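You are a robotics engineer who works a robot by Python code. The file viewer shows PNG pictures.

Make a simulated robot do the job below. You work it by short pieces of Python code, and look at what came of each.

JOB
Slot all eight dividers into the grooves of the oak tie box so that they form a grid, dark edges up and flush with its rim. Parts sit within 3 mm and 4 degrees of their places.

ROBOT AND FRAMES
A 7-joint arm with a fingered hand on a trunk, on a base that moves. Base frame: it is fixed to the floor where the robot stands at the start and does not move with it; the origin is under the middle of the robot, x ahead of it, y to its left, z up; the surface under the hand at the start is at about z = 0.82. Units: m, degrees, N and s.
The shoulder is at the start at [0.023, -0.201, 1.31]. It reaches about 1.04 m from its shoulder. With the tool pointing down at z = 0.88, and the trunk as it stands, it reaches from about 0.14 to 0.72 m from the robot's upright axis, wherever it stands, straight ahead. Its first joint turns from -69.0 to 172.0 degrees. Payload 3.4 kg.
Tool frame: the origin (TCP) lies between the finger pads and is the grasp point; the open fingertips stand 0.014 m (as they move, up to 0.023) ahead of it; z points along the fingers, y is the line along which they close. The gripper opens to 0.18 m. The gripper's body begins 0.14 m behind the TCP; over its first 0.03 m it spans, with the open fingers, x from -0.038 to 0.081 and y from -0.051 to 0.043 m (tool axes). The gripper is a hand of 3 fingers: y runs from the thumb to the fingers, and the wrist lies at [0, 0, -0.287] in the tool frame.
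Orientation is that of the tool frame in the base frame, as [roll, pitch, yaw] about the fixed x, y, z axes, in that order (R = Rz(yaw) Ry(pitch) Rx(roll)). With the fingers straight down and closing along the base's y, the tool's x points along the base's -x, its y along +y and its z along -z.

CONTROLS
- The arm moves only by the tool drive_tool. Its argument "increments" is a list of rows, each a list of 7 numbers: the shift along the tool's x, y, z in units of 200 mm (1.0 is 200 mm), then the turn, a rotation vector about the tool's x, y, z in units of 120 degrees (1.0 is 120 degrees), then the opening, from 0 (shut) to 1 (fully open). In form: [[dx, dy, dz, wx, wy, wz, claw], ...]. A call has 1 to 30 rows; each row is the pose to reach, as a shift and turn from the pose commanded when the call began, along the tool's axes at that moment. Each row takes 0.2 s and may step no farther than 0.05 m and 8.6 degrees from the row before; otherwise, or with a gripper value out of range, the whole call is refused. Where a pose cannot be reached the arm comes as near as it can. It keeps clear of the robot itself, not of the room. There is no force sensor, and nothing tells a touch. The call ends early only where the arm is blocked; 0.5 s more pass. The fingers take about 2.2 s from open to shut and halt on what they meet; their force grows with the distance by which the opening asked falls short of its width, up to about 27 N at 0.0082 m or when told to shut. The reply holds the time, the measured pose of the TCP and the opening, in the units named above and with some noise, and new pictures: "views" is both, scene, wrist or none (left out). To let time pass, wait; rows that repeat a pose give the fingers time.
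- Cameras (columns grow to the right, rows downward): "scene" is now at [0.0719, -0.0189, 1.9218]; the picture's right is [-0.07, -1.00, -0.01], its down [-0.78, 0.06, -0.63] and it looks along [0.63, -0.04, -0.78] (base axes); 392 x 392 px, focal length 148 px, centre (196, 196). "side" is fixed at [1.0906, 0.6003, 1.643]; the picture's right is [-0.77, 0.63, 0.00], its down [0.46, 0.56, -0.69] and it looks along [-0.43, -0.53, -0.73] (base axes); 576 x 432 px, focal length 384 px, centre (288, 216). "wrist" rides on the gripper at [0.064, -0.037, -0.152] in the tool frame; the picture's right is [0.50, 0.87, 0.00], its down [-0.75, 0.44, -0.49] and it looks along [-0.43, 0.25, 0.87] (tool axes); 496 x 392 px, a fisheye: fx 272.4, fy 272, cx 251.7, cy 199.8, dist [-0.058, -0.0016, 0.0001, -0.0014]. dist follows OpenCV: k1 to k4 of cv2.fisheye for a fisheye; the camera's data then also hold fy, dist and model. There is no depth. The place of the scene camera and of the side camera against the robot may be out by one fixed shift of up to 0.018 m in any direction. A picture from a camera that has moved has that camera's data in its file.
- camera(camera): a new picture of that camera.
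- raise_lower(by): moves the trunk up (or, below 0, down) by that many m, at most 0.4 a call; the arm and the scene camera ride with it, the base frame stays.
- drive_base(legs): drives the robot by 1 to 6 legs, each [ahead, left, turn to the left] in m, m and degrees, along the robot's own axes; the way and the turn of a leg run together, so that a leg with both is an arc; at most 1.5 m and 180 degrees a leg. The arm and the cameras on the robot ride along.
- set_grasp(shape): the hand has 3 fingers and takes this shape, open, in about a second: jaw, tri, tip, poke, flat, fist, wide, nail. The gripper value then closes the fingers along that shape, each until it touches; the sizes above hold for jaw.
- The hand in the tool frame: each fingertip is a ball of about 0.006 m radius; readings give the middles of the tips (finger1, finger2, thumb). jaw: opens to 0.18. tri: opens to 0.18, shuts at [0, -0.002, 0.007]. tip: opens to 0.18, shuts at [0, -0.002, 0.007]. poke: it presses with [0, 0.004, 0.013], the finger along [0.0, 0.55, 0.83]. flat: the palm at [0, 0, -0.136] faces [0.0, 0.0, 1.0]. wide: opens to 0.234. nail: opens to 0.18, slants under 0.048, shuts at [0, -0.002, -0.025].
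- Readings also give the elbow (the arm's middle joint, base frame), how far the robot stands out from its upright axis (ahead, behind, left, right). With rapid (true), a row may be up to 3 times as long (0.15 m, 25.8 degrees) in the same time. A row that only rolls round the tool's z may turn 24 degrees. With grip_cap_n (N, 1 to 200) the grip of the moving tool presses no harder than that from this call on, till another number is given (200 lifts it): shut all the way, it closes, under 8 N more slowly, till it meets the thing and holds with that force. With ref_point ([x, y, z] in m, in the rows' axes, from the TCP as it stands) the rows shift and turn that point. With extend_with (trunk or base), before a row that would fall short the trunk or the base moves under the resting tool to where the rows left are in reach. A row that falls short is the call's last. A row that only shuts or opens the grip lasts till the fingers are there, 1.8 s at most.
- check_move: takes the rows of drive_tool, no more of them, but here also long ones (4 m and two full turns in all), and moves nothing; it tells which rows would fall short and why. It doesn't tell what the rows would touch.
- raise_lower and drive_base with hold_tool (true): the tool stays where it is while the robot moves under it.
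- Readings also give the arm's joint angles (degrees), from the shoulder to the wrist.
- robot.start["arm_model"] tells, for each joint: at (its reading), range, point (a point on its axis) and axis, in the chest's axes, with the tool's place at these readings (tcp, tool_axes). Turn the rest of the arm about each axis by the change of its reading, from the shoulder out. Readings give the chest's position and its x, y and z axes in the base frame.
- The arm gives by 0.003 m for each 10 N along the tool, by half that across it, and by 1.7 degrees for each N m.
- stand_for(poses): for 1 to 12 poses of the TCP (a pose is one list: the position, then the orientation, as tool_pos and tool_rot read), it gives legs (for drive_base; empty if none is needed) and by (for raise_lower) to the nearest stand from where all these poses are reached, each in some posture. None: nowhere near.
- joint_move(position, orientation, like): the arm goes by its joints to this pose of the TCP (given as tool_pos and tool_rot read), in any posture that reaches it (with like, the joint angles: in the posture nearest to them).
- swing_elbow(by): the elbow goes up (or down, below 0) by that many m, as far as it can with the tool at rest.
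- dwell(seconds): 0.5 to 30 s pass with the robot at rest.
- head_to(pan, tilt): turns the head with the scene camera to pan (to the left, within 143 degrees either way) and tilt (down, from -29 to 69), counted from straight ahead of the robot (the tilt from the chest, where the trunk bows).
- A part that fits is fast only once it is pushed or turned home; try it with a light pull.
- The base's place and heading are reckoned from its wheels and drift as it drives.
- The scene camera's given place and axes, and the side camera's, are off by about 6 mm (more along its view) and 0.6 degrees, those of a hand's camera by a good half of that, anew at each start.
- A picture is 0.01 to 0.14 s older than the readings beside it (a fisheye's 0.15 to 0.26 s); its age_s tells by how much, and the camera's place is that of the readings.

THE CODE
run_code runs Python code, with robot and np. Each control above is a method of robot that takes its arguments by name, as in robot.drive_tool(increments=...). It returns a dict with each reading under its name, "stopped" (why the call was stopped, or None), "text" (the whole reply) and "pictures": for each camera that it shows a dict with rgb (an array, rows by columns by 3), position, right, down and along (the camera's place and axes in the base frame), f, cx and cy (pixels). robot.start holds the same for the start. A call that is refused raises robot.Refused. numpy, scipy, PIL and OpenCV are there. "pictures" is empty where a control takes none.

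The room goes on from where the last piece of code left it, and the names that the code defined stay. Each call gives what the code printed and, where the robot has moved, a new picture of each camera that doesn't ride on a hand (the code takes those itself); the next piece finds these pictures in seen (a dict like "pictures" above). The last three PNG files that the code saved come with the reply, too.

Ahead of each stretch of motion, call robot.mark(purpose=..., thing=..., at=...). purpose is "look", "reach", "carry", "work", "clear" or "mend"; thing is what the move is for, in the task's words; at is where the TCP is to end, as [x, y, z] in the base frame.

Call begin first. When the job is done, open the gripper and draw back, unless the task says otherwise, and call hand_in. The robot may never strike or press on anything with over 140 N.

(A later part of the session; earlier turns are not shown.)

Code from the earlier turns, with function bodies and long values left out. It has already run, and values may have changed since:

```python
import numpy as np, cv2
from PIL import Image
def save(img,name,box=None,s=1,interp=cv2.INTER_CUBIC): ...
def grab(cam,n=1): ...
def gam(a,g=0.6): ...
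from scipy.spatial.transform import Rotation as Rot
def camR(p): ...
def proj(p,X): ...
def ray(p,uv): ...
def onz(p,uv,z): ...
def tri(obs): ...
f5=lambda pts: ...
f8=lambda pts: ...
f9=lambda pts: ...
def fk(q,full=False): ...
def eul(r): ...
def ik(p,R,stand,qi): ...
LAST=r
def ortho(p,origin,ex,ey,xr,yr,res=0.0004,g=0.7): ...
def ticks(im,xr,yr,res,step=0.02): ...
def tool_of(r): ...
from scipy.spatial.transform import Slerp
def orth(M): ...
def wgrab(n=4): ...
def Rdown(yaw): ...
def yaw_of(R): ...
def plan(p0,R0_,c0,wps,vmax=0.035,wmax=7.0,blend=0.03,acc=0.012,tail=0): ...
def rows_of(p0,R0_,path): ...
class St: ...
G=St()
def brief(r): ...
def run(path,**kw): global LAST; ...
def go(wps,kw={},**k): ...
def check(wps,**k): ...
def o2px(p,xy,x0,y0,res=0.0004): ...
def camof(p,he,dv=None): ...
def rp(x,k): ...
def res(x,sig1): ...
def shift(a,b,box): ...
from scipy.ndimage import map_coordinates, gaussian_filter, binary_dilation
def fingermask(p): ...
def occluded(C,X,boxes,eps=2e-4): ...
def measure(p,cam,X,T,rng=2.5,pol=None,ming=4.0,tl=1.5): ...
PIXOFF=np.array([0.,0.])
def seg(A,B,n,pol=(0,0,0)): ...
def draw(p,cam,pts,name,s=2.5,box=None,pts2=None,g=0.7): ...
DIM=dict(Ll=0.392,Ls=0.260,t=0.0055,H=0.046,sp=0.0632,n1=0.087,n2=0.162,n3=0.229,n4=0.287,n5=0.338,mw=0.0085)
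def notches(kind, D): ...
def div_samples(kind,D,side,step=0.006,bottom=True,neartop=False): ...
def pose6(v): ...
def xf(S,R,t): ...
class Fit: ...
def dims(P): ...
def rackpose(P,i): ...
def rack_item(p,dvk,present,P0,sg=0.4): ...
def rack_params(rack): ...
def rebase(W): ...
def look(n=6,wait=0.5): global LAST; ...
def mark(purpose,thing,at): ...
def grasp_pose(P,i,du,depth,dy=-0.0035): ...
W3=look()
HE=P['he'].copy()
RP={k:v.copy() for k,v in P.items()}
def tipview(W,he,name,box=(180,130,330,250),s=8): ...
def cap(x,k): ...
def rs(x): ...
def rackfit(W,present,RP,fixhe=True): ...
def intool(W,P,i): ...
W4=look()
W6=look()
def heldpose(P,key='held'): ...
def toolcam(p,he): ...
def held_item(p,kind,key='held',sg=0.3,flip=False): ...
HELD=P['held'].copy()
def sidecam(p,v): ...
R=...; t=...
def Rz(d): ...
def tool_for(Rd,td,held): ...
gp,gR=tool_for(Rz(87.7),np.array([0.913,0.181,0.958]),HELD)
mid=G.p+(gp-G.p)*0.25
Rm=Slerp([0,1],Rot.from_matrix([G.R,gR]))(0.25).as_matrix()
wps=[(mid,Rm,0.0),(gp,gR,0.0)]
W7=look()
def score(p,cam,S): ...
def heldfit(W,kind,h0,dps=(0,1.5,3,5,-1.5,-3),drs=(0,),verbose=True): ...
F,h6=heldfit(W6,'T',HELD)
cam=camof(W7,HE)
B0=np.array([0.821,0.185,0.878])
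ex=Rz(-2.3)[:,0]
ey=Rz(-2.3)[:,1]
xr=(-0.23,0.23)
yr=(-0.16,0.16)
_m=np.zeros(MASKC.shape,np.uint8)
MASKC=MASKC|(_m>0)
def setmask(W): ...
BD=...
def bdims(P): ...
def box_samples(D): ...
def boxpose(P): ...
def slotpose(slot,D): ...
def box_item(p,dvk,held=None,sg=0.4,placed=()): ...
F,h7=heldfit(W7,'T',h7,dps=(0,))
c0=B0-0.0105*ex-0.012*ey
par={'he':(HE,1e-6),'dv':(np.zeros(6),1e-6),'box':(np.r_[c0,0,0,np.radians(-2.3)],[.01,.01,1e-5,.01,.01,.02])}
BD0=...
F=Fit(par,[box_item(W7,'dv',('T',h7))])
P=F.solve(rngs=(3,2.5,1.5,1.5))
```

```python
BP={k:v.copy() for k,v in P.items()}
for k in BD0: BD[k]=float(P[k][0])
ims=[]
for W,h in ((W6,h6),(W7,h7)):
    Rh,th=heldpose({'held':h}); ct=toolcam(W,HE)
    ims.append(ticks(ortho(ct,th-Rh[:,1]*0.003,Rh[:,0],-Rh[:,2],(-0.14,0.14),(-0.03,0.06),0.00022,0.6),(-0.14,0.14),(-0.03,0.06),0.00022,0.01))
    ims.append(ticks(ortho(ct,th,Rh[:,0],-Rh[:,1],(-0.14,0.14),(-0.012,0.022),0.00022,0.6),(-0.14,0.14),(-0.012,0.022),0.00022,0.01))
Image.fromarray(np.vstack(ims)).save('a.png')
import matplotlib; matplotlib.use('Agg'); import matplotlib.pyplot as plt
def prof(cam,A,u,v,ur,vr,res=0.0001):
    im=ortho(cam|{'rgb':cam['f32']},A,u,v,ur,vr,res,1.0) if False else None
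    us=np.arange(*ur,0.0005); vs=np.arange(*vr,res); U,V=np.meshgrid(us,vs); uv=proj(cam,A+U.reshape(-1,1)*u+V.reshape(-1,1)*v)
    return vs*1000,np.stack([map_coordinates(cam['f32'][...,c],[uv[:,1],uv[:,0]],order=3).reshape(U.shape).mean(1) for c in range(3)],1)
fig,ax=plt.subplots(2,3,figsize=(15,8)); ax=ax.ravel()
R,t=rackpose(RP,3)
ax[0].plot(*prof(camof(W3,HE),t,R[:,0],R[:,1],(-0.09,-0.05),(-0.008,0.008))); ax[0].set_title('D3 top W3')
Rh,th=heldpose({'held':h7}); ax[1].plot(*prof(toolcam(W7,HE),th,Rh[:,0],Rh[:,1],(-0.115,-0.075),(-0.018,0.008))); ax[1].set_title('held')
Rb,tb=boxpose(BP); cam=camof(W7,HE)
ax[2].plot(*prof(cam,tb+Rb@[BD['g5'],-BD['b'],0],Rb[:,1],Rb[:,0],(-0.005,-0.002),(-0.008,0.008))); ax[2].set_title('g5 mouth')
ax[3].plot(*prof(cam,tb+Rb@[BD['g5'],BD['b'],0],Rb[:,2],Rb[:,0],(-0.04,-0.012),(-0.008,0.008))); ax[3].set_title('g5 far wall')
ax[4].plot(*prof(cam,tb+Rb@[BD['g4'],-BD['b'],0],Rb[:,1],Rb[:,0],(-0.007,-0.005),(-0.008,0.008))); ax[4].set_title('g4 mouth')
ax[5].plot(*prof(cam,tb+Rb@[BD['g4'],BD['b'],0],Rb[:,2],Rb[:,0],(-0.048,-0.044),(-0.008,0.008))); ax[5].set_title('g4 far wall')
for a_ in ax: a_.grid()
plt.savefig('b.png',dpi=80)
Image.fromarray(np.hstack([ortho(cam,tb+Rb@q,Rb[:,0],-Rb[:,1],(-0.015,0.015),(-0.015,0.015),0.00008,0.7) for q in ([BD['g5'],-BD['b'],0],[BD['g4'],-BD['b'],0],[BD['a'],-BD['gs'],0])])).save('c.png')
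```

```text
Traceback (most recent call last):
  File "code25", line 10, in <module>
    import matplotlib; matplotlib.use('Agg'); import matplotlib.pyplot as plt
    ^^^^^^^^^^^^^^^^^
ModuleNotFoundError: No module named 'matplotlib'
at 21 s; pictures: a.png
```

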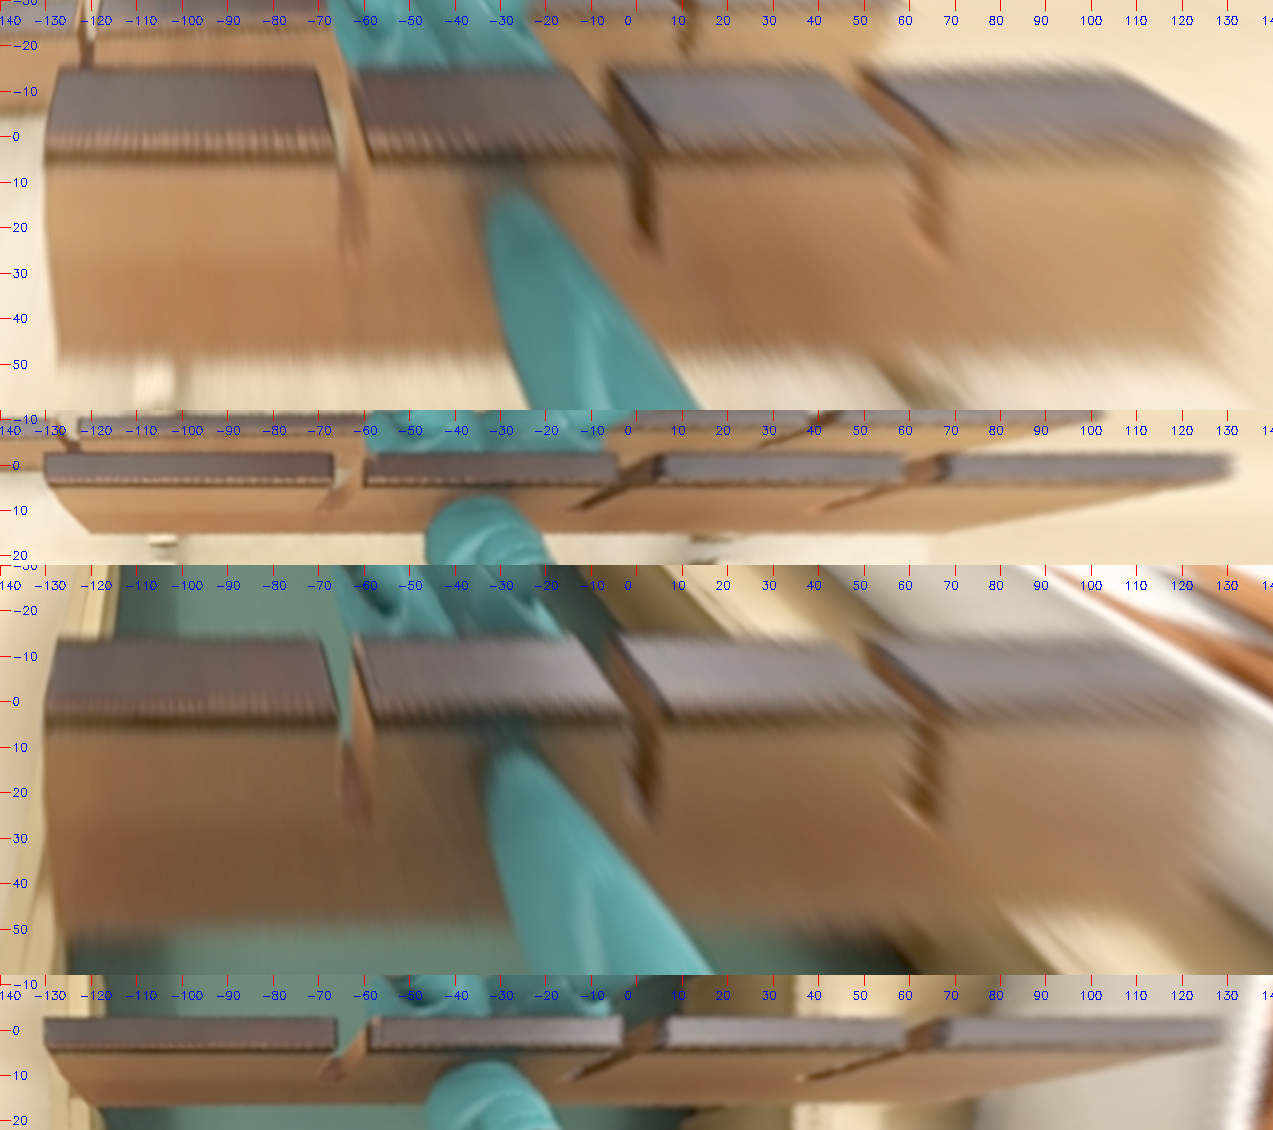

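```python
def held_items(W,kind,key='held'):
    cf=lambda P: toolcam(W,P['he'])
    def sf(tags):
        def f(P):
            S=div_samples(kind,dims(P),-1,0.007); return xf(S[np.isin(S[:,9],tags)],*heldpose(P,key))
        return f
    return [(W,cf,sf([0,1]),None,0.6),(W,cf,sf([2]),None,0.3),(W,cf,sf([3]),None,0.3)]
def heldfit(W,kind,h0,dps=(0,1.5,3,-1.5),drs=(0,),verbose=True):
    best=None
    for dp in dps:
      for dr in drs:
        h=np.array(h0,float); Rr=Rot.from_euler('xyz',[dr,dp,0],degrees=True); c=np.array([0,-0.003,0.007])
        h[:3]=c+Rr.apply(h[:3]-c); h[3:]=(Rr*Rot.from_euler('xyz',h[3:])).as_euler('xyz')
        F=Fit({'he':(HE,1e-6),'held':(h,[.003,.003,.003,.1,.05,.05])},held_items(W,kind)); P=F.solve(rngs=(4,2.5,1.5,1.5),verbose=False,fs=1.5)
        s=score(W,toolcam(W,HE),np.vstack([it[2](P) for it in F.items]))
        if best is None or s>best[0]: best=(s,F,P)
    s,F,P=best
    if verbose: print('held',P['held'][:3]*1000,np.degrees(P['held'][3:]),'score %.0f'%s,'n',F.M[0][2].sum(),'mad %.2f'%(1.48*np.median(np.abs(F.res[0][F.M[0][2]]))),'ends',F.res[1][F.M[1][2]].round(2),'notch',F.res[2][F.M[2][2]].round(2))
    return F,P['held'].copy()
F,h6=heldfit(W6,'T',h6); F,h7=heldfit(W7,'T',h7)
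print(F.res[0][F.M[0][2]].round(2))
def plot(xs,Y,title,w=420,h=300):
    im=np.full((h,w,3),255,np.uint8); X=((xs-xs[0])/(xs[-1]-xs[0])*(w-1))
    for v in range(int(np.ceil(xs[0])),int(xs[-1])+1):
        x=int((v-xs[0])/(xs[-1]-xs[0])*(w-1)); cv2.line(im,(x,0),(x,h),(215,215,215),1); cv2.putText(im,str(v),(x-5,h-3),0,0.3,(0,0,0),1)
    for c,col in enumerate([(255,0,0),(0,160,0),(0,0,255)]): cv2.polylines(im,[np.c_[X,h-12-Y[:,c]*(h-15)/255].astype(np.int32)],False,col,1,cv2.LINE_AA)
    cv2.putText(im,title,(5,14),0,0.45,(0,0,0),1); return im
def prof(cam,A,u,v,ur,vr,res=0.0001):
    us=np.arange(*ur,0.0005); vs=np.arange(*vr,res); U,V=np.meshgrid(us,vs); uv=proj(cam,A+U.reshape(-1,1)*u+V.reshape(-1,1)*v)
    return vs*1000,np.stack([map_coordinates(cam['f32'][...,c],[uv[:,1],uv[:,0]],order=3).reshape(U.shape).mean(1) for c in range(3)],1)
R,t=rackpose(RP,3); pl=[]
pl.append(plot(*prof(camof(W3,HE),t,R[:,0],R[:,1],(-0.09,-0.05),(-0.008,0.008)),'D3 top W3'))
Rh,th=heldpose({'held':h7}); pl.append(plot(*prof(toolcam(W7,HE),th,Rh[:,0],Rh[:,1],(-0.115,-0.075),(-0.018,0.008)),'held'))
Rb,tb=boxpose(BP); cam=camof(W7,HE)
pl.append(plot(*prof(cam,tb+Rb@[BD['g5'],-BD['b'],0],Rb[:,1],Rb[:,0],(-0.005,-0.002),(-0.008,0.008)),'g5 mouth'))
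pl.append(plot(*prof(cam,tb+Rb@[BD['g5'],BD['b'],0],Rb[:,2],Rb[:,0],(-0.04,-0.012),(-0.008,0.008)),'g5 far wall'))
pl.append(plot(*prof(cam,tb+Rb@[BD['g4'],-BD['b'],0],Rb[:,1],Rb[:,0],(-0.007,-0.005),(-0.008,0.008)),'g4 mouth'))
pl.append(plot(*prof(cam,tb+Rb@[BD['g4'],BD['b'],0],Rb[:,2],Rb[:,0],(-0.048,-0.044),(-0.008,0.008)),'g4 far wall'))
Image.fromarray(np.vstack([np.hstack(pl[:3]),np.hstack(pl[3:])])).save('b.png')
Image.fromarray(np.hstack([ortho(cam,tb+Rb@q,Rb[:,0],-Rb[:,1],(-0.015,0.015),(-0.015,0.015),0.00008,0.7) for q in ([BD['g5'],-BD['b'],0],[BD['g4'],-BD['b'],0],[BD['a'],-BD['gs'],0])])).save('c.png')
```

```text
held [-29.202   -1.5395  -4.7797] [5.5599 2.6932 0.165 ] score 83 n 57 mad 0.16 ends [ 0.01  0.03 -0.02 -0.11 -0.11 -0.07] notch [-0.02 -0.27  0.08  0.18  0.39]
held [-28.7755  -1.0315  -3.8526] [6.9658 2.5655 0.5636] score 64 n 55 mad 0.30 ends [-0.06  0.   -0.03  0.23 -0.01 -0.33] notch [ 0.    0.29 -0.12 -0.1   0.62 -1.45]
[ 0.18  0.41 -0.5  -0.8   0.37  0.48  0.44  0.35  0.31 -0.47 -0.47 -0.58 -0.73  0.82  0.2  -0.03 -0.28 -0.54  0.43  0.    0.02 -0.03 -0.1  -0.09 -0.14 -0.2
 -0.73 -0.73 -0.6   0.06 -0.02 -0.1   0.02  0.09  0.1   0.12  0.14  0.12  0.07  0.17  0.03  0.08 -0.25 -0.07 -0.19 -0.33 -0.15  0.07 -0.09 -0.13  0.45  0.53
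  0.55  0.39  0.72]
at 21 s; pictures: b.png, c.png
```

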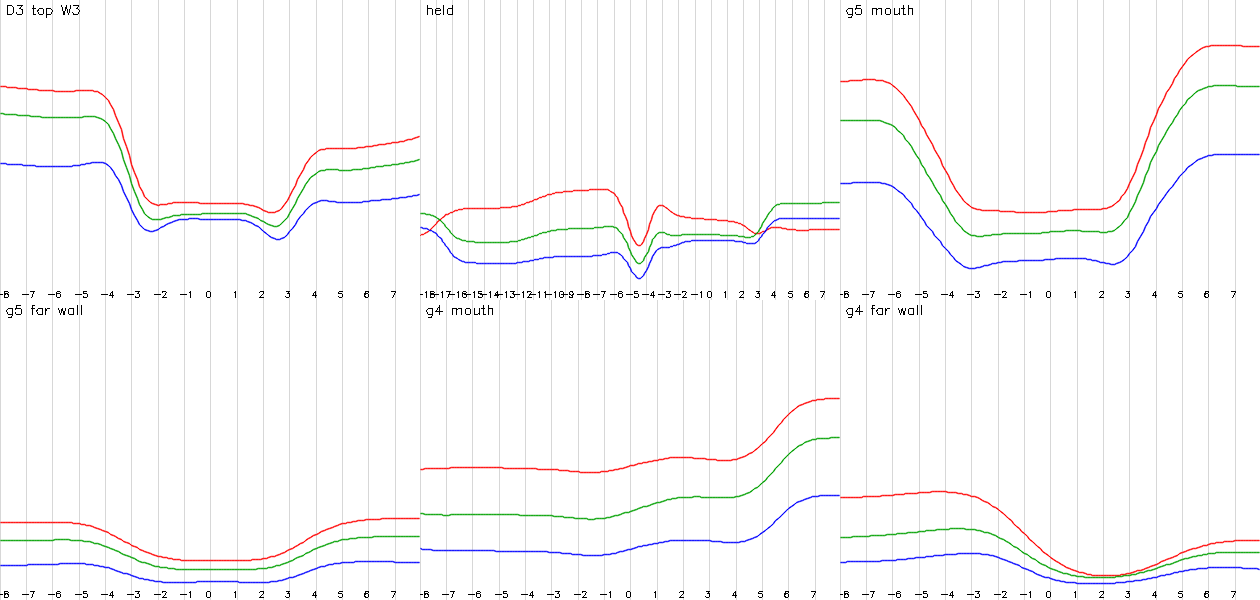

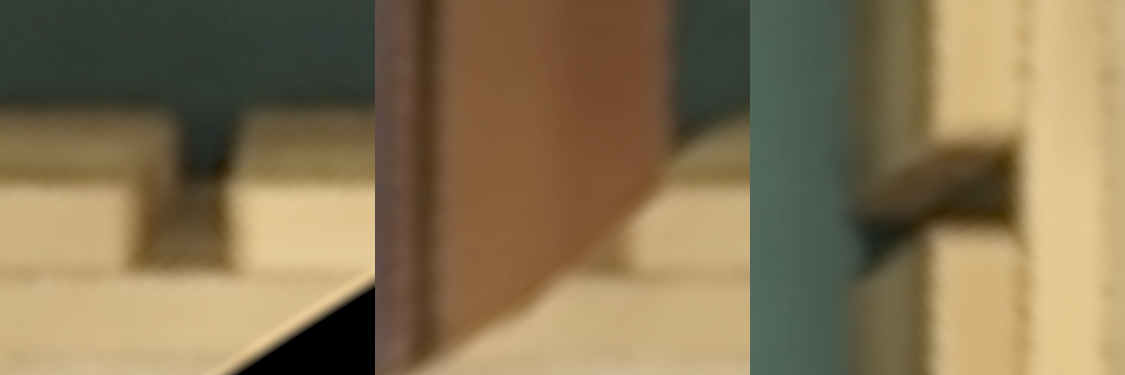

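```python
from scipy.ndimage import spline_filter
GAM=1.0
def measure(p,cam,X,T,rng=2.5,pol=None,ming=4.0,tl=1.5):
    uv=proj(cam,X); t=proj(cam,X+T*1e-4)-uv; t/=np.maximum(np.linalg.norm(t,axis=1),1e-12)[:,None]; n=np.c_[-t[:,1],t[:,0]]
    st=0.125; s=np.arange(-rng-1,rng+1+1e-6,st); offs=np.linspace(-tl,tl,5)
    if p.get('splg')!=GAM:
        lin=255*(p['f32'].astype(float)/255)**GAM; p['spl']=[spline_filter(gaussian_filter(lin[...,c],0.4),3) for c in range(3)]; p['splg']=GAM
    Q=uv[:,None,None,:]+s[None,:,None,None]*n[:,None,None,:]+offs[None,None,:,None]*t[:,None,None,:]+PIXOFF
    prof=np.stack([map_coordinates(p['spl'][c],[Q[...,1],Q[...,0]],order=3,prefilter=False,mode='nearest').mean(2) for c in range(3)],-1)
    g=np.gradient(prof,st,axis=1); gm=np.linalg.norm(g,axis=2)/np.sqrt(3)
    if pol is not None:
        sg=np.sign(((proj(cam,X+pol*1e-4)-uv)*n).sum(1)); gs=g.mean(2)
        gm=np.where((sg[:,None]!=0)&(gs*sg[:,None]<0),0,gm)
    loc=GAM*(np.maximum(prof.mean(2),1)/255)**(1-1/GAM)
    pk=(gm[:,1:-1]>gm[:,:-2])&(gm[:,1:-1]>=gm[:,2:])&(np.abs(s[1:-1])<=rng)[None]
    sc=np.where(pk,(gm/loc)[:,1:-1]*np.exp(-0.5*(s[1:-1]/(rng*0.8))**2),0); k=sc.argmax(1)+1; i=np.arange(len(X))
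    a,b,c=gm[i,k-1],gm[i,k],gm[i,k+1]; d=s[k]+st*0.5*(a-c)/np.minimum(a-2*b+c,-1e-9); b=b/loc[i,k]
    h,w=p['f32'].shape[:2]; ok=(sc.max(1)>0)&(b>ming)&(uv[:,0]>3)&(uv[:,0]<w-4)&(uv[:,1]>3)&(uv[:,1]<h-4)
    if p.get('model')=='fisheye':
        if 'mask' not in p: p['mask']=fingermask(p)
        ui=np.clip(np.round(uv).astype(int),0,[w-1,h-1]); ok&=~p['mask'][ui[:,1],ui[:,0]]
    return uv+n*d[:,None],n,b,ok
for GAM in (1.0,1.6,2.2,3.0):
    F,h=heldfit(W7,'T',h7,dps=(0,1.5)); print(GAM,F.res[0][F.M[0][2]].round(1))
```

```text
held [-28.7758  -1.0318  -3.8543] [6.9657 2.5648 0.5637] score 64 n 55 mad 0.29 ends [-0.06  0.01 -0.03  0.23 -0.01 -0.33] notch [ 0.    0.29 -0.12 -0.1   0.62 -1.44]
1.0 [ 0.2  0.4 -0.5 -0.8  0.4  0.5  0.4  0.4  0.3 -0.5 -0.5 -0.6 -0.7  0.8  0.2 -0.  -0.3 -0.5  0.4  0.   0.  -0.  -0.1 -0.1 -0.1 -0.2 -0.7 -0.7 -0.6  0.1 -0.
 -0.1  0.   0.1  0.1  0.1  0.1  0.1  0.1  0.2  0.   0.1 -0.3 -0.1 -0.2 -0.3 -0.1  0.1 -0.1 -0.1  0.4  0.5  0.6  0.4  0.7]
held [-28.6882  -0.9646  -3.8888] [7.0756 2.4787 0.5546] score 66 n 56 mad 0.32 ends [-0.05  0.    0.    0.21 -0.09 -0.24] notch [-0.14  0.27  0.11 -0.15  0.9  -1.45]
1.6 [ 0.4  0.5 -0.6 -0.8  0.4  0.6  0.5  0.4  0.4 -0.8 -0.8 -0.9 -1.   0.7  0.2 -0.  -0.3 -0.8  0.3 -0.1 -0.  -0.  -0.1 -0.1 -0.1 -0.3 -0.4 -0.4 -0.4 -0.1 -0.1
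 -0.2 -0.1 -0.1 -0.  -0.   0.   0.  -0.   0.1  0.1  0.2  0.   0.1  0.1 -0.   0.1  0.2  0.  -0.2 -0.1  0.3  0.4  0.3  0.3  0.7]
held [-28.6228  -0.8934  -3.9265] [7.1681 2.4323 0.5444] score 65 n 56 mad 0.32 ends [-0.05 -0.01  0.03  0.15 -0.1  -0.2 ] notch [-0.22  0.26  0.24 -0.16  1.13 -1.46]
2.2 [ 0.5  0.6 -0.7 -0.9  0.4  0.6  0.5  0.4  0.4 -1.2 -1.1 -1.2 -1.3  0.6  0.2 -0.  -0.2 -1.1  0.2 -0.1 -0.1 -0.1 -0.1 -0.1 -0.1 -0.3 -0.1 -0.2 -0.2 -0.3 -0.2
 -0.3 -0.3 -0.2 -0.2 -0.1 -0.1 -0.1 -0.1 -0.   0.2  0.4  0.2  0.3  0.2  0.2  0.3  0.3  0.1 -0.2 -0.1  0.2  0.2  0.1  0.2  0.6]
held [-28.5714  -0.8295  -4.062 ] [7.2756 2.396  0.5452] score 61 n 57 mad 0.49 ends [-0.07 -0.02  0.04  0.16 -0.01 -0.1 ] notch [-0.22  0.31  0.44 -0.05 -1.4  -1.42]
3.0 [ 0.6  0.7 -1.  -1.1  0.4  0.5  0.4  0.4  0.4 -1.5 -1.4 -1.5 -1.5  0.5  0.3 -0.1 -0.2 -1.4  0.1 -0.2 -0.1 -0.1 -0.1 -0.  -0.1 -0.3  0.1  0.   0.  -0.4 -0.3
 -0.4 -0.4 -0.3 -0.4 -0.3 -0.2 -0.2 -0.2 -0.1  0.4  0.5  0.4  0.4  0.5  0.5  0.5  0.4  0.2 -0.2 -0.1  0.1  0.1 -0.   0.1  0.6 -0.1]
at 21 s; pictures: none, as the robot has not moved
```

```python
GAM=1.5
BD['g4']=0.0907; BD['gm']=0.008
for k in ('a','b','Hb','gs','g1','g2','g3','g4','g5'): BD[k]*=1.007
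c=camof(W7,HE)['position']; BOX=BP['box'].copy(); BOX[:3]=c+(BOX[:3]-c)*1.007
def boxfit(W,held,placed,box0,verbose=True,rngs=(3,2.5,1.5,1.5)):
    F=Fit({'he':(HE,1e-6),'dv':(np.zeros(6),1e-6),'box':(box0,[.004,.004,.003,.006,.006,.015])},[box_item(W,'dv',held,placed=placed)]); P=F.solve(rngs=rngs,verbose=False)
    if verbose: print('box',P['box'][:3]*1000,np.degrees(P['box'][3:]),'sd',F.sd['box'][:3].round(5)*1000,'n',F.M[0][2].sum(),'mad %.2f'%(1.48*np.median(np.abs(F.res[0][F.M[0][2]]))))
    return F,P['box'].copy()
def slot_world(box,slot,flip=False):
    Rb,tb=boxpose({'box':box}); Rs,ts=slotpose(slot,BD); return Rb@Rs,tb+Rb@ts
def report(W,held,box,slot,kind):
    Rs,ts=slot_world(box,slot); Rh,th=heldpose({'held':held}); Rw=W['tR']@Rh; tw=W['tp']+W['tR']@th
    Rl=Rs.T@Rw; tl=Rs.T@(tw-ts); L=notches(kind,DIM)[0]; sg=np.sign(Rl[0,0])
    for nm,z in (('top',0),('bottom',-DIM['H'])):
        e=[tl+Rl@[s*sg*L/2,0,z] for s in (-1,1)]
        print('  %-6s along %.1f | across %.1f %.1f | height %.1f %.1f'%(nm,(e[0][0]+e[1][0])*500,e[0][1]*1000,e[1][1]*1000,e[0][2]*1000,e[1][2]*1000))
    return Rl,tl
def aim(box,slot,held,h,flip=False,off=(0,0)):
    """tool pose that holds the divider upright over its slot with its top h above the rim"""
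    Rs,ts=slot_world(box,slot); Rd=Rs@Rz(180) if flip else Rs
    return tool_for(Rd,ts+Rs@np.array([off[0],off[1],h]),held)
F,h7=heldfit(W7,'T',h7,dps=(0,1.5)); Fb,BOX=boxfit(W7,('T',h7),[],BOX); report(W7,h7,BOX,'s4','T')
rebase(W7); gp,gR=aim(BOX,'s4',h7,0.055)
mark("carry","first short divider to the fourth grooves",gp)
go([(gp+[0,0,0.008],gR,0.0),(gp,gR,0.0)],vmax=0.012,acc=0.008)
W8=look(); setmask(W8); print(gp,Rot.from_matrix(gR).as_euler('xyz',degrees=True),W8['tp'],Rot.from_matrix(W8['tR']).as_euler('xyz',degrees=True))
F,h8=heldfit(W8,'T',h7); Fb,b8=boxfit(W8,('T',h8),[],BOX); report(W8,h8,b8,'s4','T')
def both(W,F,Fb,name,box=None,s=2.5):
    cam=camof(W,HE); X=np.vstack([it[2](F.P)[m[2],:3] for it,m in zip(F.items,F.M)])@W['tR'].T+W['tp']
    draw(W,cam,X,name,s,box,proj(cam,Fb.items[0][2](Fb.P)[Fb.M[0][2],:3]))
both(W8,F,Fb,'a.png')
```

```text
held [-28.7007  -0.9768  -3.8837] [7.059  2.4885 0.5572] score 66 n 56 mad 0.31 ends [-0.05  0.   -0.    0.22 -0.09 -0.25] notch [-0.12  0.27  0.08 -0.14  0.86 -1.44]
box [808.667  174.2839 876.7942] [-0.018   0.147  -2.2471] sd [0.1  0.09 0.11] n 179 mad 0.25
  top    along 8.6 | across -10.0 -12.4 | height 82.4 84.0
  bottom along 8.9 | across -11.6 -14.0 | height 32.7 34.3
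t 22.7 pos [0.8981, 0.1438, 0.9273] rot [172.9, 2.9, -91.9] gap 0.0076 stopped None 
  q [74.8, 33.1, -72.8, 53.5, -100.3, 93.9, 25.3] tips [[0.003, 0.0026, 0.0058], [-0.0025, 0.0031, 0.0057], [-0.0004, -0.01, 0.0053]] trunk [-0.416, 0.127]
[0.8976 0.1423 0.9266] [172.8114   2.5207 -92.0061] [0.8973 0.1442 0.9257] [173.0494   2.8415 -91.9096]
held [-28.8368  -0.9917  -3.1916] [6.9542 3.1912 0.459 ] score 64 n 57 mad 0.37 ends [-0.1  -0.03 -0.04  0.19  0.02 -0.  ] notch [ 0.18  0.55 -0.1  -0.39  0.13 -0.49]
box [808.3514 175.4971 875.4041] [ 0.0308 -0.0108 -2.2714] sd [0.07 0.09 0.1 ] n 176 mad 0.20
  top    along 0.9 | across -0.6 0.7 | height 55.7 53.9
  bottom along 0.6 | across -0.6 0.7 | height 6.0 4.1
at 23 s; pictures: scene, side, a.png
```

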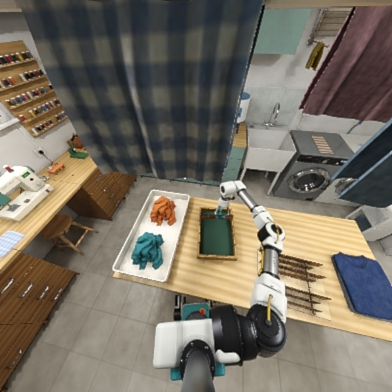

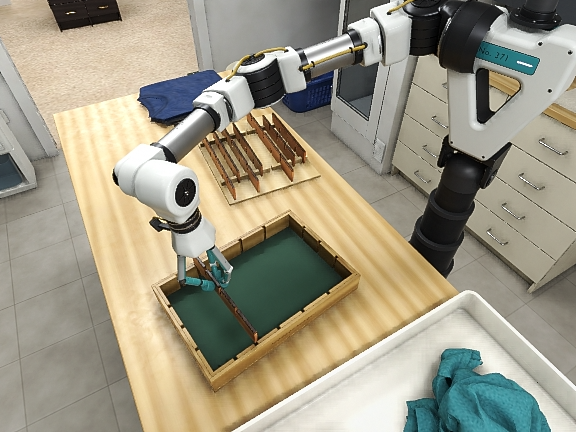

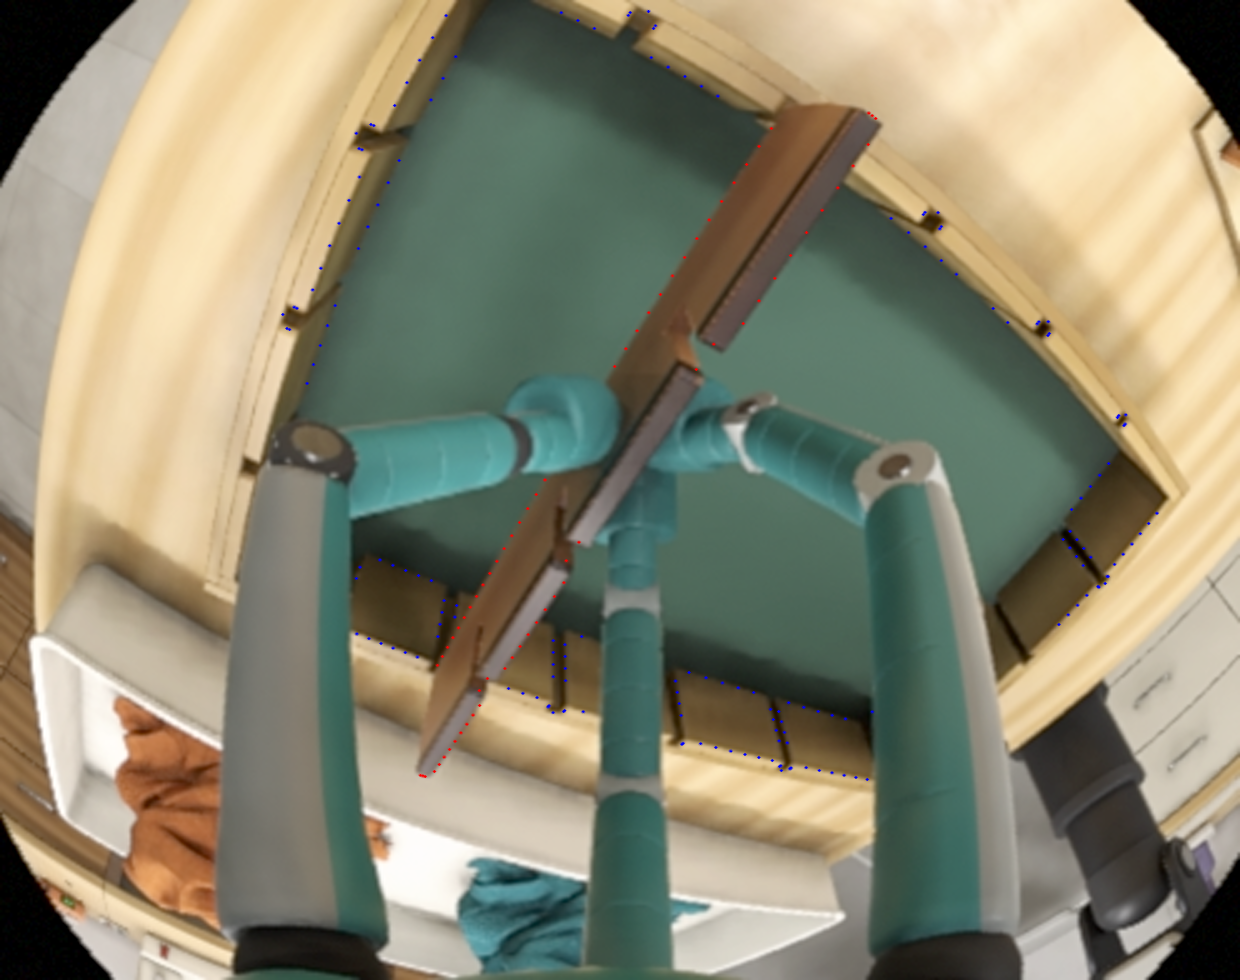

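```python
def endviews(W,held,box,slot,kind,name,half=0.018,res=0.00007):
    Rs,ts=slot_world(box,slot); cam=camof(W,HE); h=BD['b'] if slot[0]=='s' else BD['a']; ims=[]
    Rh,th=heldpose({'held':held}) if held is not None else (None,None)
    for s in (-1,1):
        c=ts+Rs[:,0]*s*h; im=ortho(cam,c,Rs[:,1],Rs[:,0],(-half,half),(-half,half),res,0.65)
        def px(X):
            d=X-cam['position']; k=((ts-cam['position'])@Rs[:,2])/(d@Rs[:,2]); q=(cam['position']+k*d-c); return (int((q@Rs[:,1]+half)/res),int((q@Rs[:,0]+half)/res))
        m=BD['gm']/2; pts=[c+Rs@[0,-m,0],c+Rs@[s*.007,-m,0],c+Rs@[s*.007,m,0],c+Rs@[0,m,0]]
        cv2.polylines(im,[np.array([px(p) for p in pts])],False,(0,0,255),1)
        if held is not None:
            Rw=W['tR']@Rh; tw=W['tp']+W['tR']@th; L=notches(kind,DIM)[0]/2; sg=s*np.sign(Rw[:,0]@Rs[:,0])
            pts=[tw+Rw@[sg*(L-.03),-.003,-DIM['H']],tw+Rw@[sg*(L-.003),-.003,-DIM['H']],tw+Rw@[sg*L,-.003,-.025],tw+Rw@[sg*L,-.003,0]]
            cv2.polylines(im,[np.array([px(p) for p in pts])],False,(255,0,0),1)
        ims.append(im)
    Image.fromarray(np.hstack(ims)).save(name)
endviews(W8,h8,b8,'s4','T','a.png')
S8=grab('side',6); save(gam(S8['rgb']),'b.png',(170,235,280,365),8,cv2.INTER_LANCZOS4)
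```

```text
at 23 s; pictures: a.png, b.png
```

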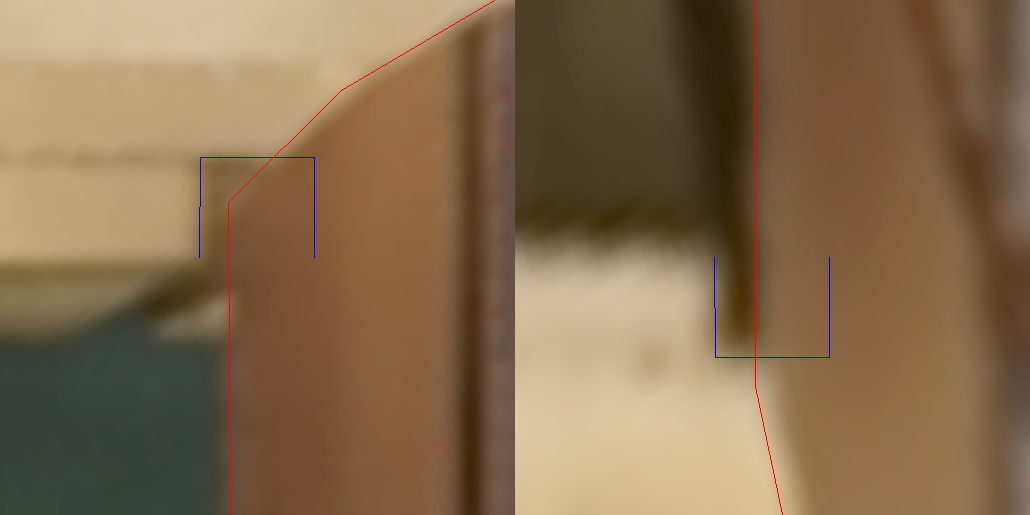

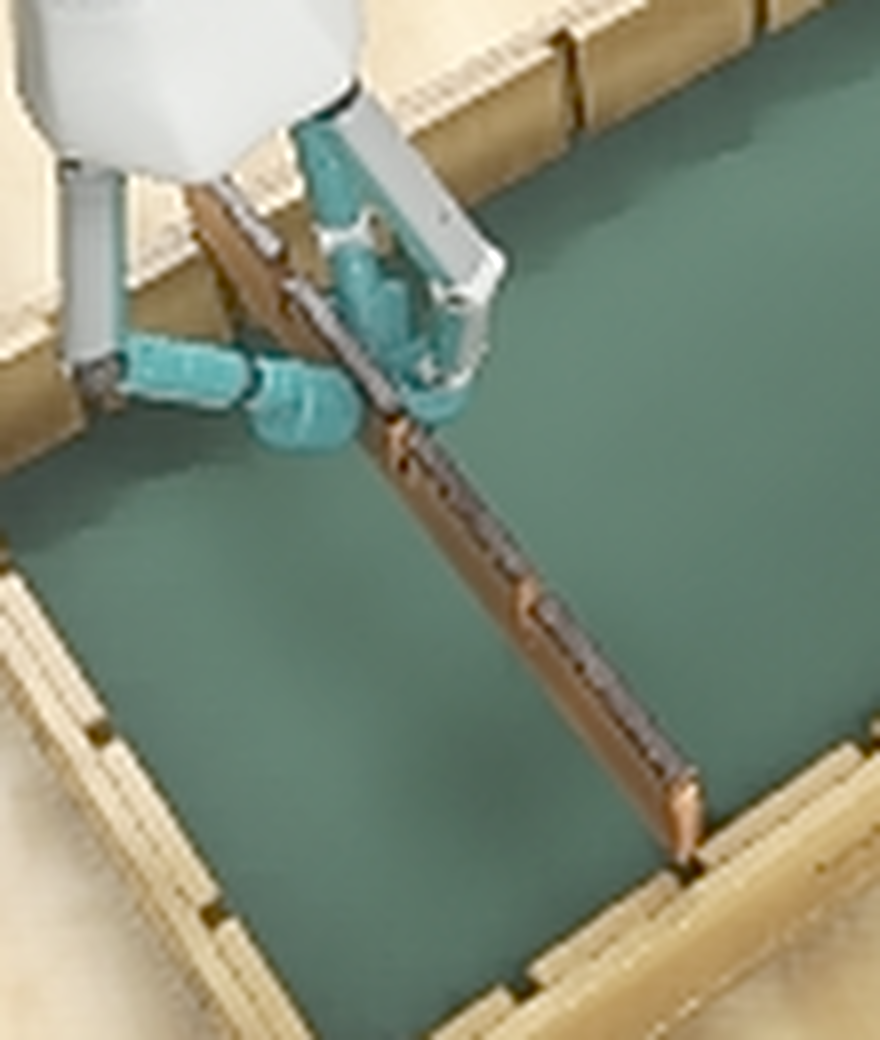

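```python
rebase(W8); g1,gR=aim(b8,'s4',h8,0.053); g2,_=aim(b8,'s4',h8,0.039)
mark("carry","first short divider into the fourth grooves",g2)
run([(g1,gR,0.0)]+plan(g1,gR,0.0,[(g2,gR,0.0)],vmax=0.005))
def state(slot,kind,h,b,placed,name='a.png',dps=(0,1.5,-1.5),drs=(0,),wait=0.5):
    W=look(wait=wait); setmask(W); print('tool err',((W['tp']-G.p)*1000).round(1),Rot.from_matrix(W['tR']@G.R.T).as_rotvec(degrees=True).round(2))
    F,h=heldfit(W,kind,h,dps,drs); Fb,b=boxfit(W,(kind,h),placed,b); report(W,h,b,slot,kind); both(W,F,Fb,name); return W,h,b
W9,h9,b9=state('s4','T',h8,b8,[])
```

```text
t 24.8 pos [0.8978, 0.1427, 0.911] rot [172.9, 2.8, -91.9] gap 0.0076 stopped None 
  q [73.7, 32.8, -73.0, 52.7, -100.6, 92.5, 24.7] tips [[0.003, 0.0026, 0.0058], [-0.0025, 0.0031, 0.0057], [-0.0004, -0.01, 0.0053]] trunk [-0.416, 0.127]
tool err [ 0.5 -1.5  1.2] [-0.49  0.16  0.28]
held [-28.8114  -1.3394  -3.3686] [6.7609 3.08   1.0851] score 61 n 57 mad 0.29 ends [-0.09 -0.03 -0.05  0.28  0.12 -0.05] notch [ 0.17  0.61  0.01 -0.45 -0.06 -0.5 ]
box [809.0745 174.2569 876.1229] [-0.053   0.1198 -2.2457] sd [0.07 0.09 0.09] n 167 mad 0.22
  top    along -0.4 | across 0.9 -0.8 | height 40.4 38.7
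  bottom along -0.7 | across 1.1 -0.6 | height -9.3 -11.0
at 25 s; pictures: scene, side, a.png
```

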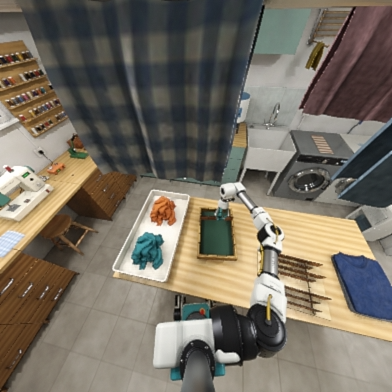

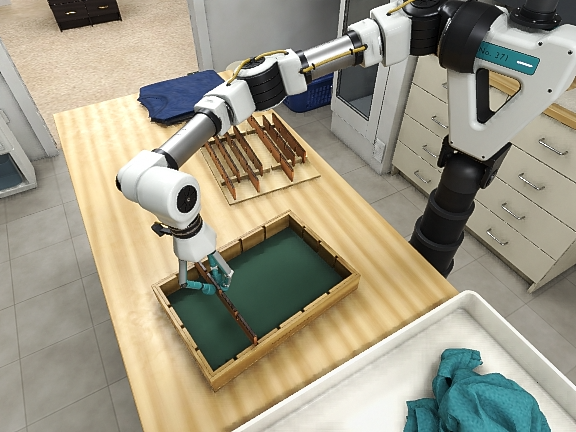

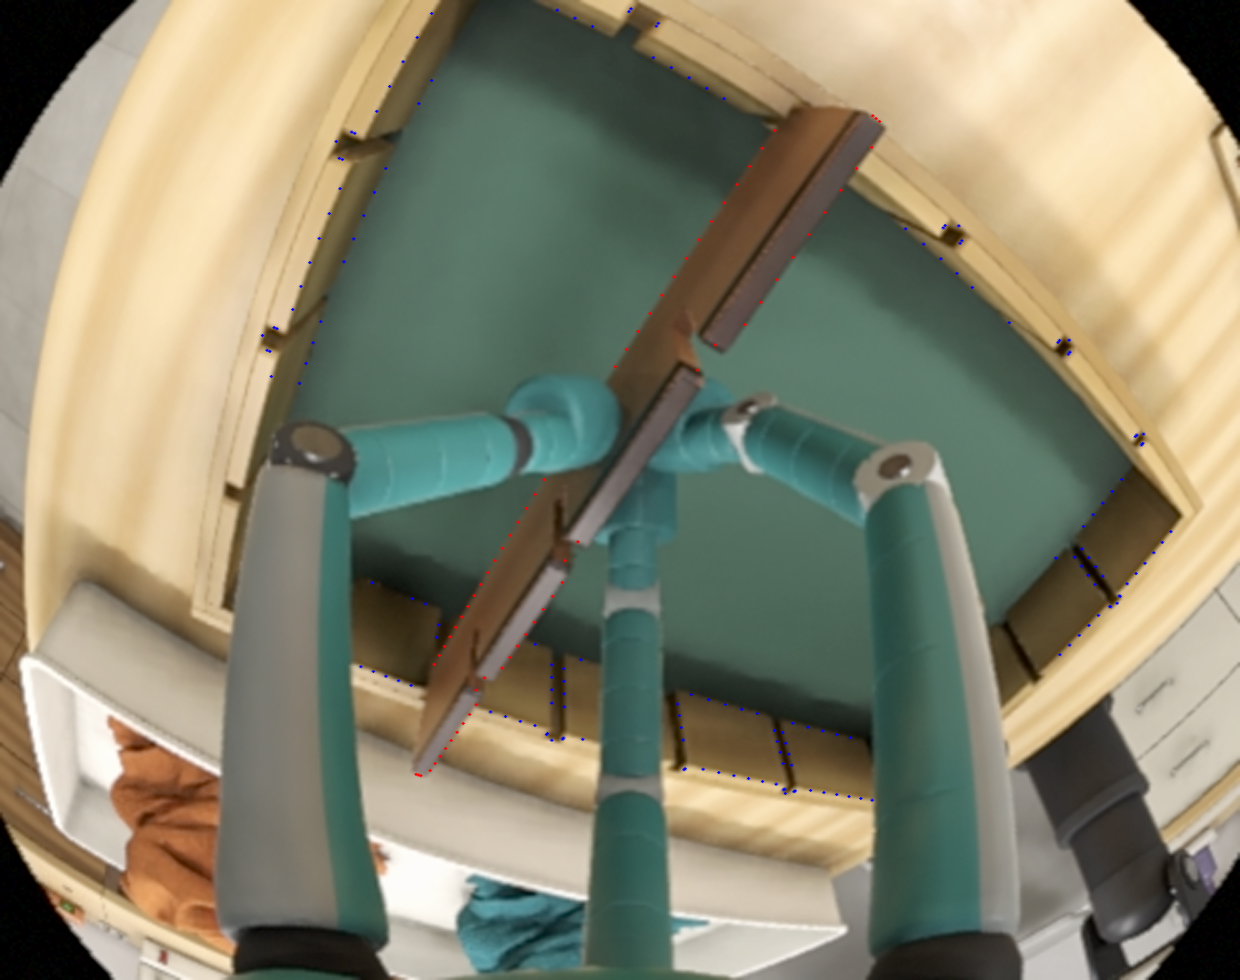

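```python
g3=G.p+np.array([0,0,-0.0395])
mark("carry","first short divider into the fourth grooves",g3)
go([(g3,G.R,0.0)],vmax=0.008,acc=0.005)
W10,h10,b10=state('s4','T',h9,b9,[])
```

```text
t 27.2 pos [0.8969, 0.1444, 0.8723] rot [172.8, 3.0, -92.3] gap 0.0079 stopped None 
  q [70.9, 31.5, -73.5, 50.0, -101.3, 89.0, 23.5] tips [[0.003, 0.0026, 0.0058], [-0.0025, 0.0031, 0.0057], [-0.0008, -0.0098, 0.0048]] trunk [-0.416, 0.127]
tool err [ 0.2 -0.6 -0. ] [-0.42  0.14 -0.12]
held [-27.8895  -1.6611  -5.597 ] [6.5743 3.0442 0.5198] score 57 n 44 mad 0.20 ends [-0.09  0.06  0.17 -0.22 -0.15 -0.12] notch [-0.5  -0.03  0.5  -1.17  0.39  0.43]
box [809.3623 174.0599 875.6922] [-0.0246  0.0765 -2.1829] sd [0.07 0.07 0.07] n 191 mad 0.22
  top    along -0.4 | across 0.5 -0.8 | height 1.9 0.9
  bottom along -0.6 | across 0.8 -0.5 | height -47.8 -48.9
at 28 s; pictures: scene, side, a.png
```

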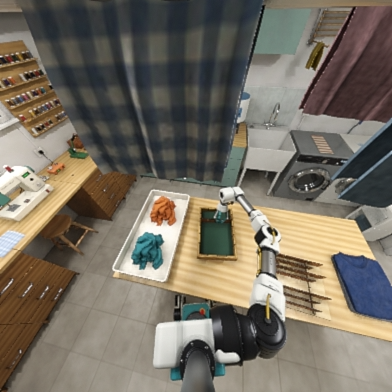

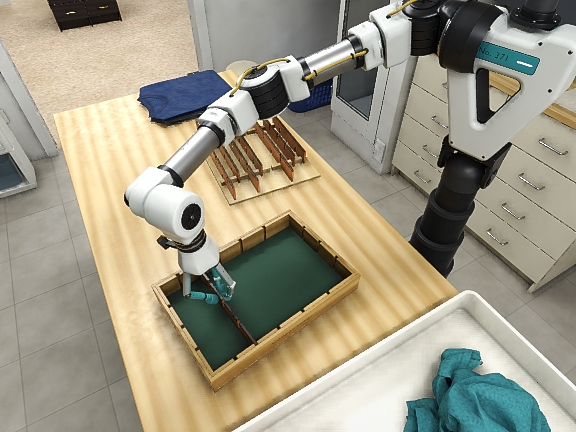

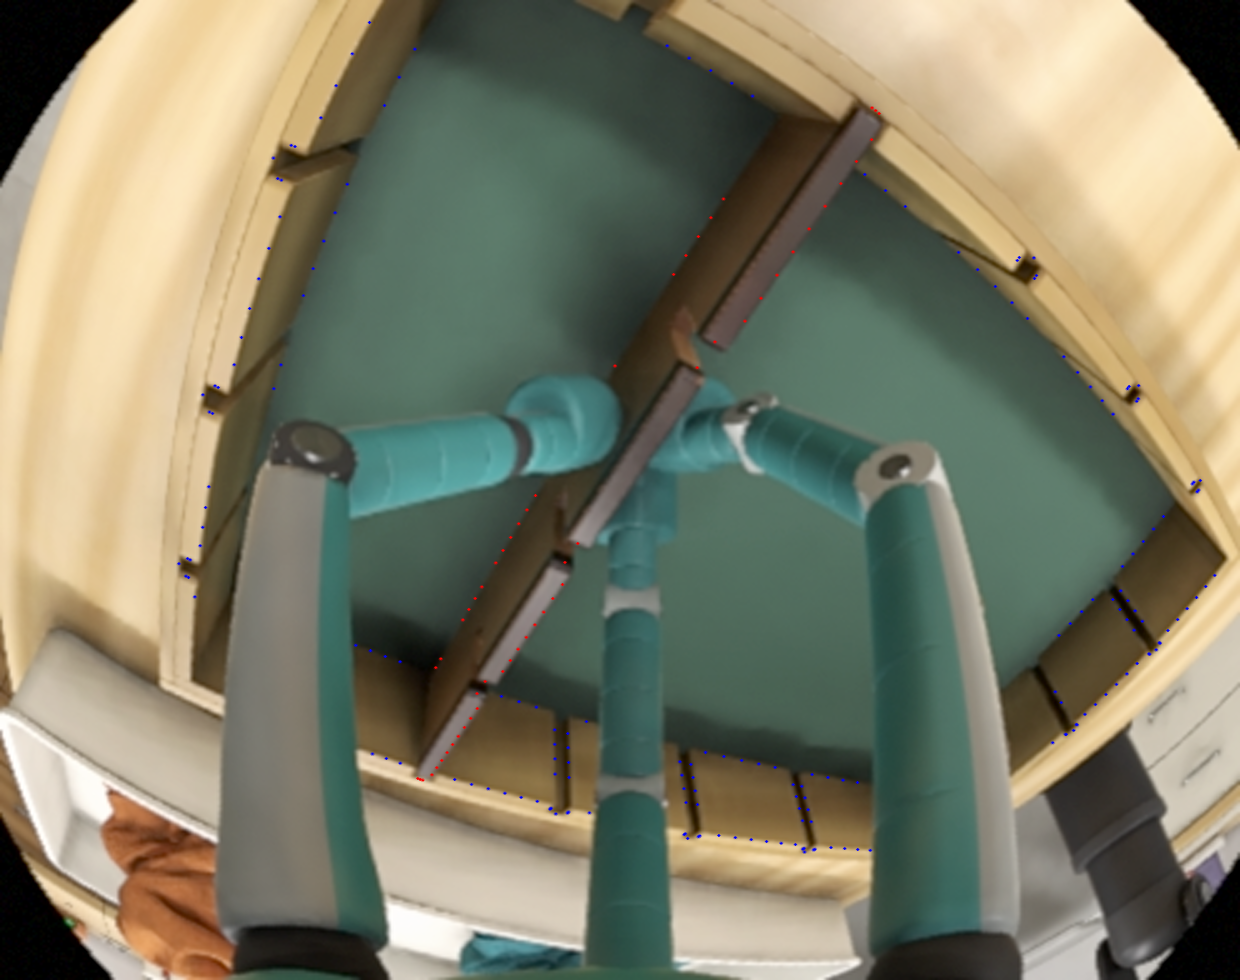

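```python
g4=G.p+np.array([0,0,0.045])
mark("clear","first short divider",g4)
run([(G.p,G.R,0.15)]+plan(G.p,G.R,0.15,[(g4,G.R,0.15)],vmax=0.025))
W11=look()
def openmask(W):
    a=W['f32']; R_,G_,B_=a[...,0],a[...,1],a[...,2]
    teal=(G_>R_*1.35+6)&(B_>G_*0.92); m=binary_dilation(teal,iterations=4)
    W['mask']=m|MASKO
_m=np.zeros(MASKC.shape,np.uint8)
for poly in ([(80,392),(78,250),(86,175),(100,158),(135,160),(140,260),(160,392)],[(345,392),(360,260),(355,160),(405,160),(420,200),(422,260),(415,392)],[(236,392),(236,230),(268,230),(270,392)]): cv2.fillPoly(_m,[np.array(poly,np.int32)],1)
MASKO=(_m>0)|fingermask(W3)|fingermask(W4); openmask(W11)
def placed_items(W,slot,kind,key,flip=False):
    cf=lambda P: camof(W,P['he'],P['dv'])
    def pose(P):
        Rb,tb=boxpose(P); Rs,ts=slotpose(slot,BD); v=P[key]
        return Rb@Rs@Rot.from_euler('xyz',v[3:]).as_matrix()@(Rz(180) if flip else np.eye(3)),tb+Rb@(ts+Rs@v[:3])
    R,t=pose({'box':BOX,key:np.zeros(6)}); side=1 if (R.T@(camof(W,HE)['position']-t))[1]>0 else -1
    def sf(tags):
        def f(P):
            S=div_samples(kind,DIM,side,0.007); return xf(S[np.isin(S[:,9],tags)],*pose(P))
        return f
    return [(W,cf,sf([0,1]),None,0.7),(W,cf,sf([2,3]),None,0.35)]
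F=Fit({'he':(HE,1e-6),'dv':(np.zeros(6),1e-6),'box':(b10,[.004,.004,.003,.006,.006,.015]),'p':(np.zeros(6),[.0007,.0005,.004,.02,.02,.004])},[box_item(W11,'dv',None,placed=['s4'])]+placed_items(W11,'s4','T','p'))
P=F.solve(); print(P['box'],P['p'][:3]*1000,np.degrees(P['p'][3:]),F.sd['p']); F.show(W11,'a.png'); BOX=P['box'].copy()
S=grab('side',6); save(gam(S['rgb']),'b.png',(170,235,280,365),8,cv2.INTER_LANCZOS4)
save(gam(W11['rgb']),'c.png',(270,10,390,110),9)
```

```text
t 30.0 pos [0.8982, 0.1437, 0.9176] rot [172.8, 3.0, -92.3] gap 0.0294 stopped None 
  q [74.2, 32.9, -73.0, 52.7, -100.3, 93.0, 25.1] tips [[0.0166, 0.0095, 0.0077], [-0.0169, 0.0095, 0.0072], [0.0006, -0.0193, 0.0069]] trunk [-0.416, 0.127]
n,mad px: [(177, 0.17), (56, 0.44), (9, 0.13)]
[ 0.8088  0.1745  0.8761 -0.0017  0.0018 -0.039 ] [-0.6556 -0.4784  0.4227] [-0.1403 -0.3917 -0.2903] [0.0002 0.0002 0.0004 0.0041 0.0034 0.0016]
at 30 s; pictures: scene, side, a.png, b.png, c.png
```

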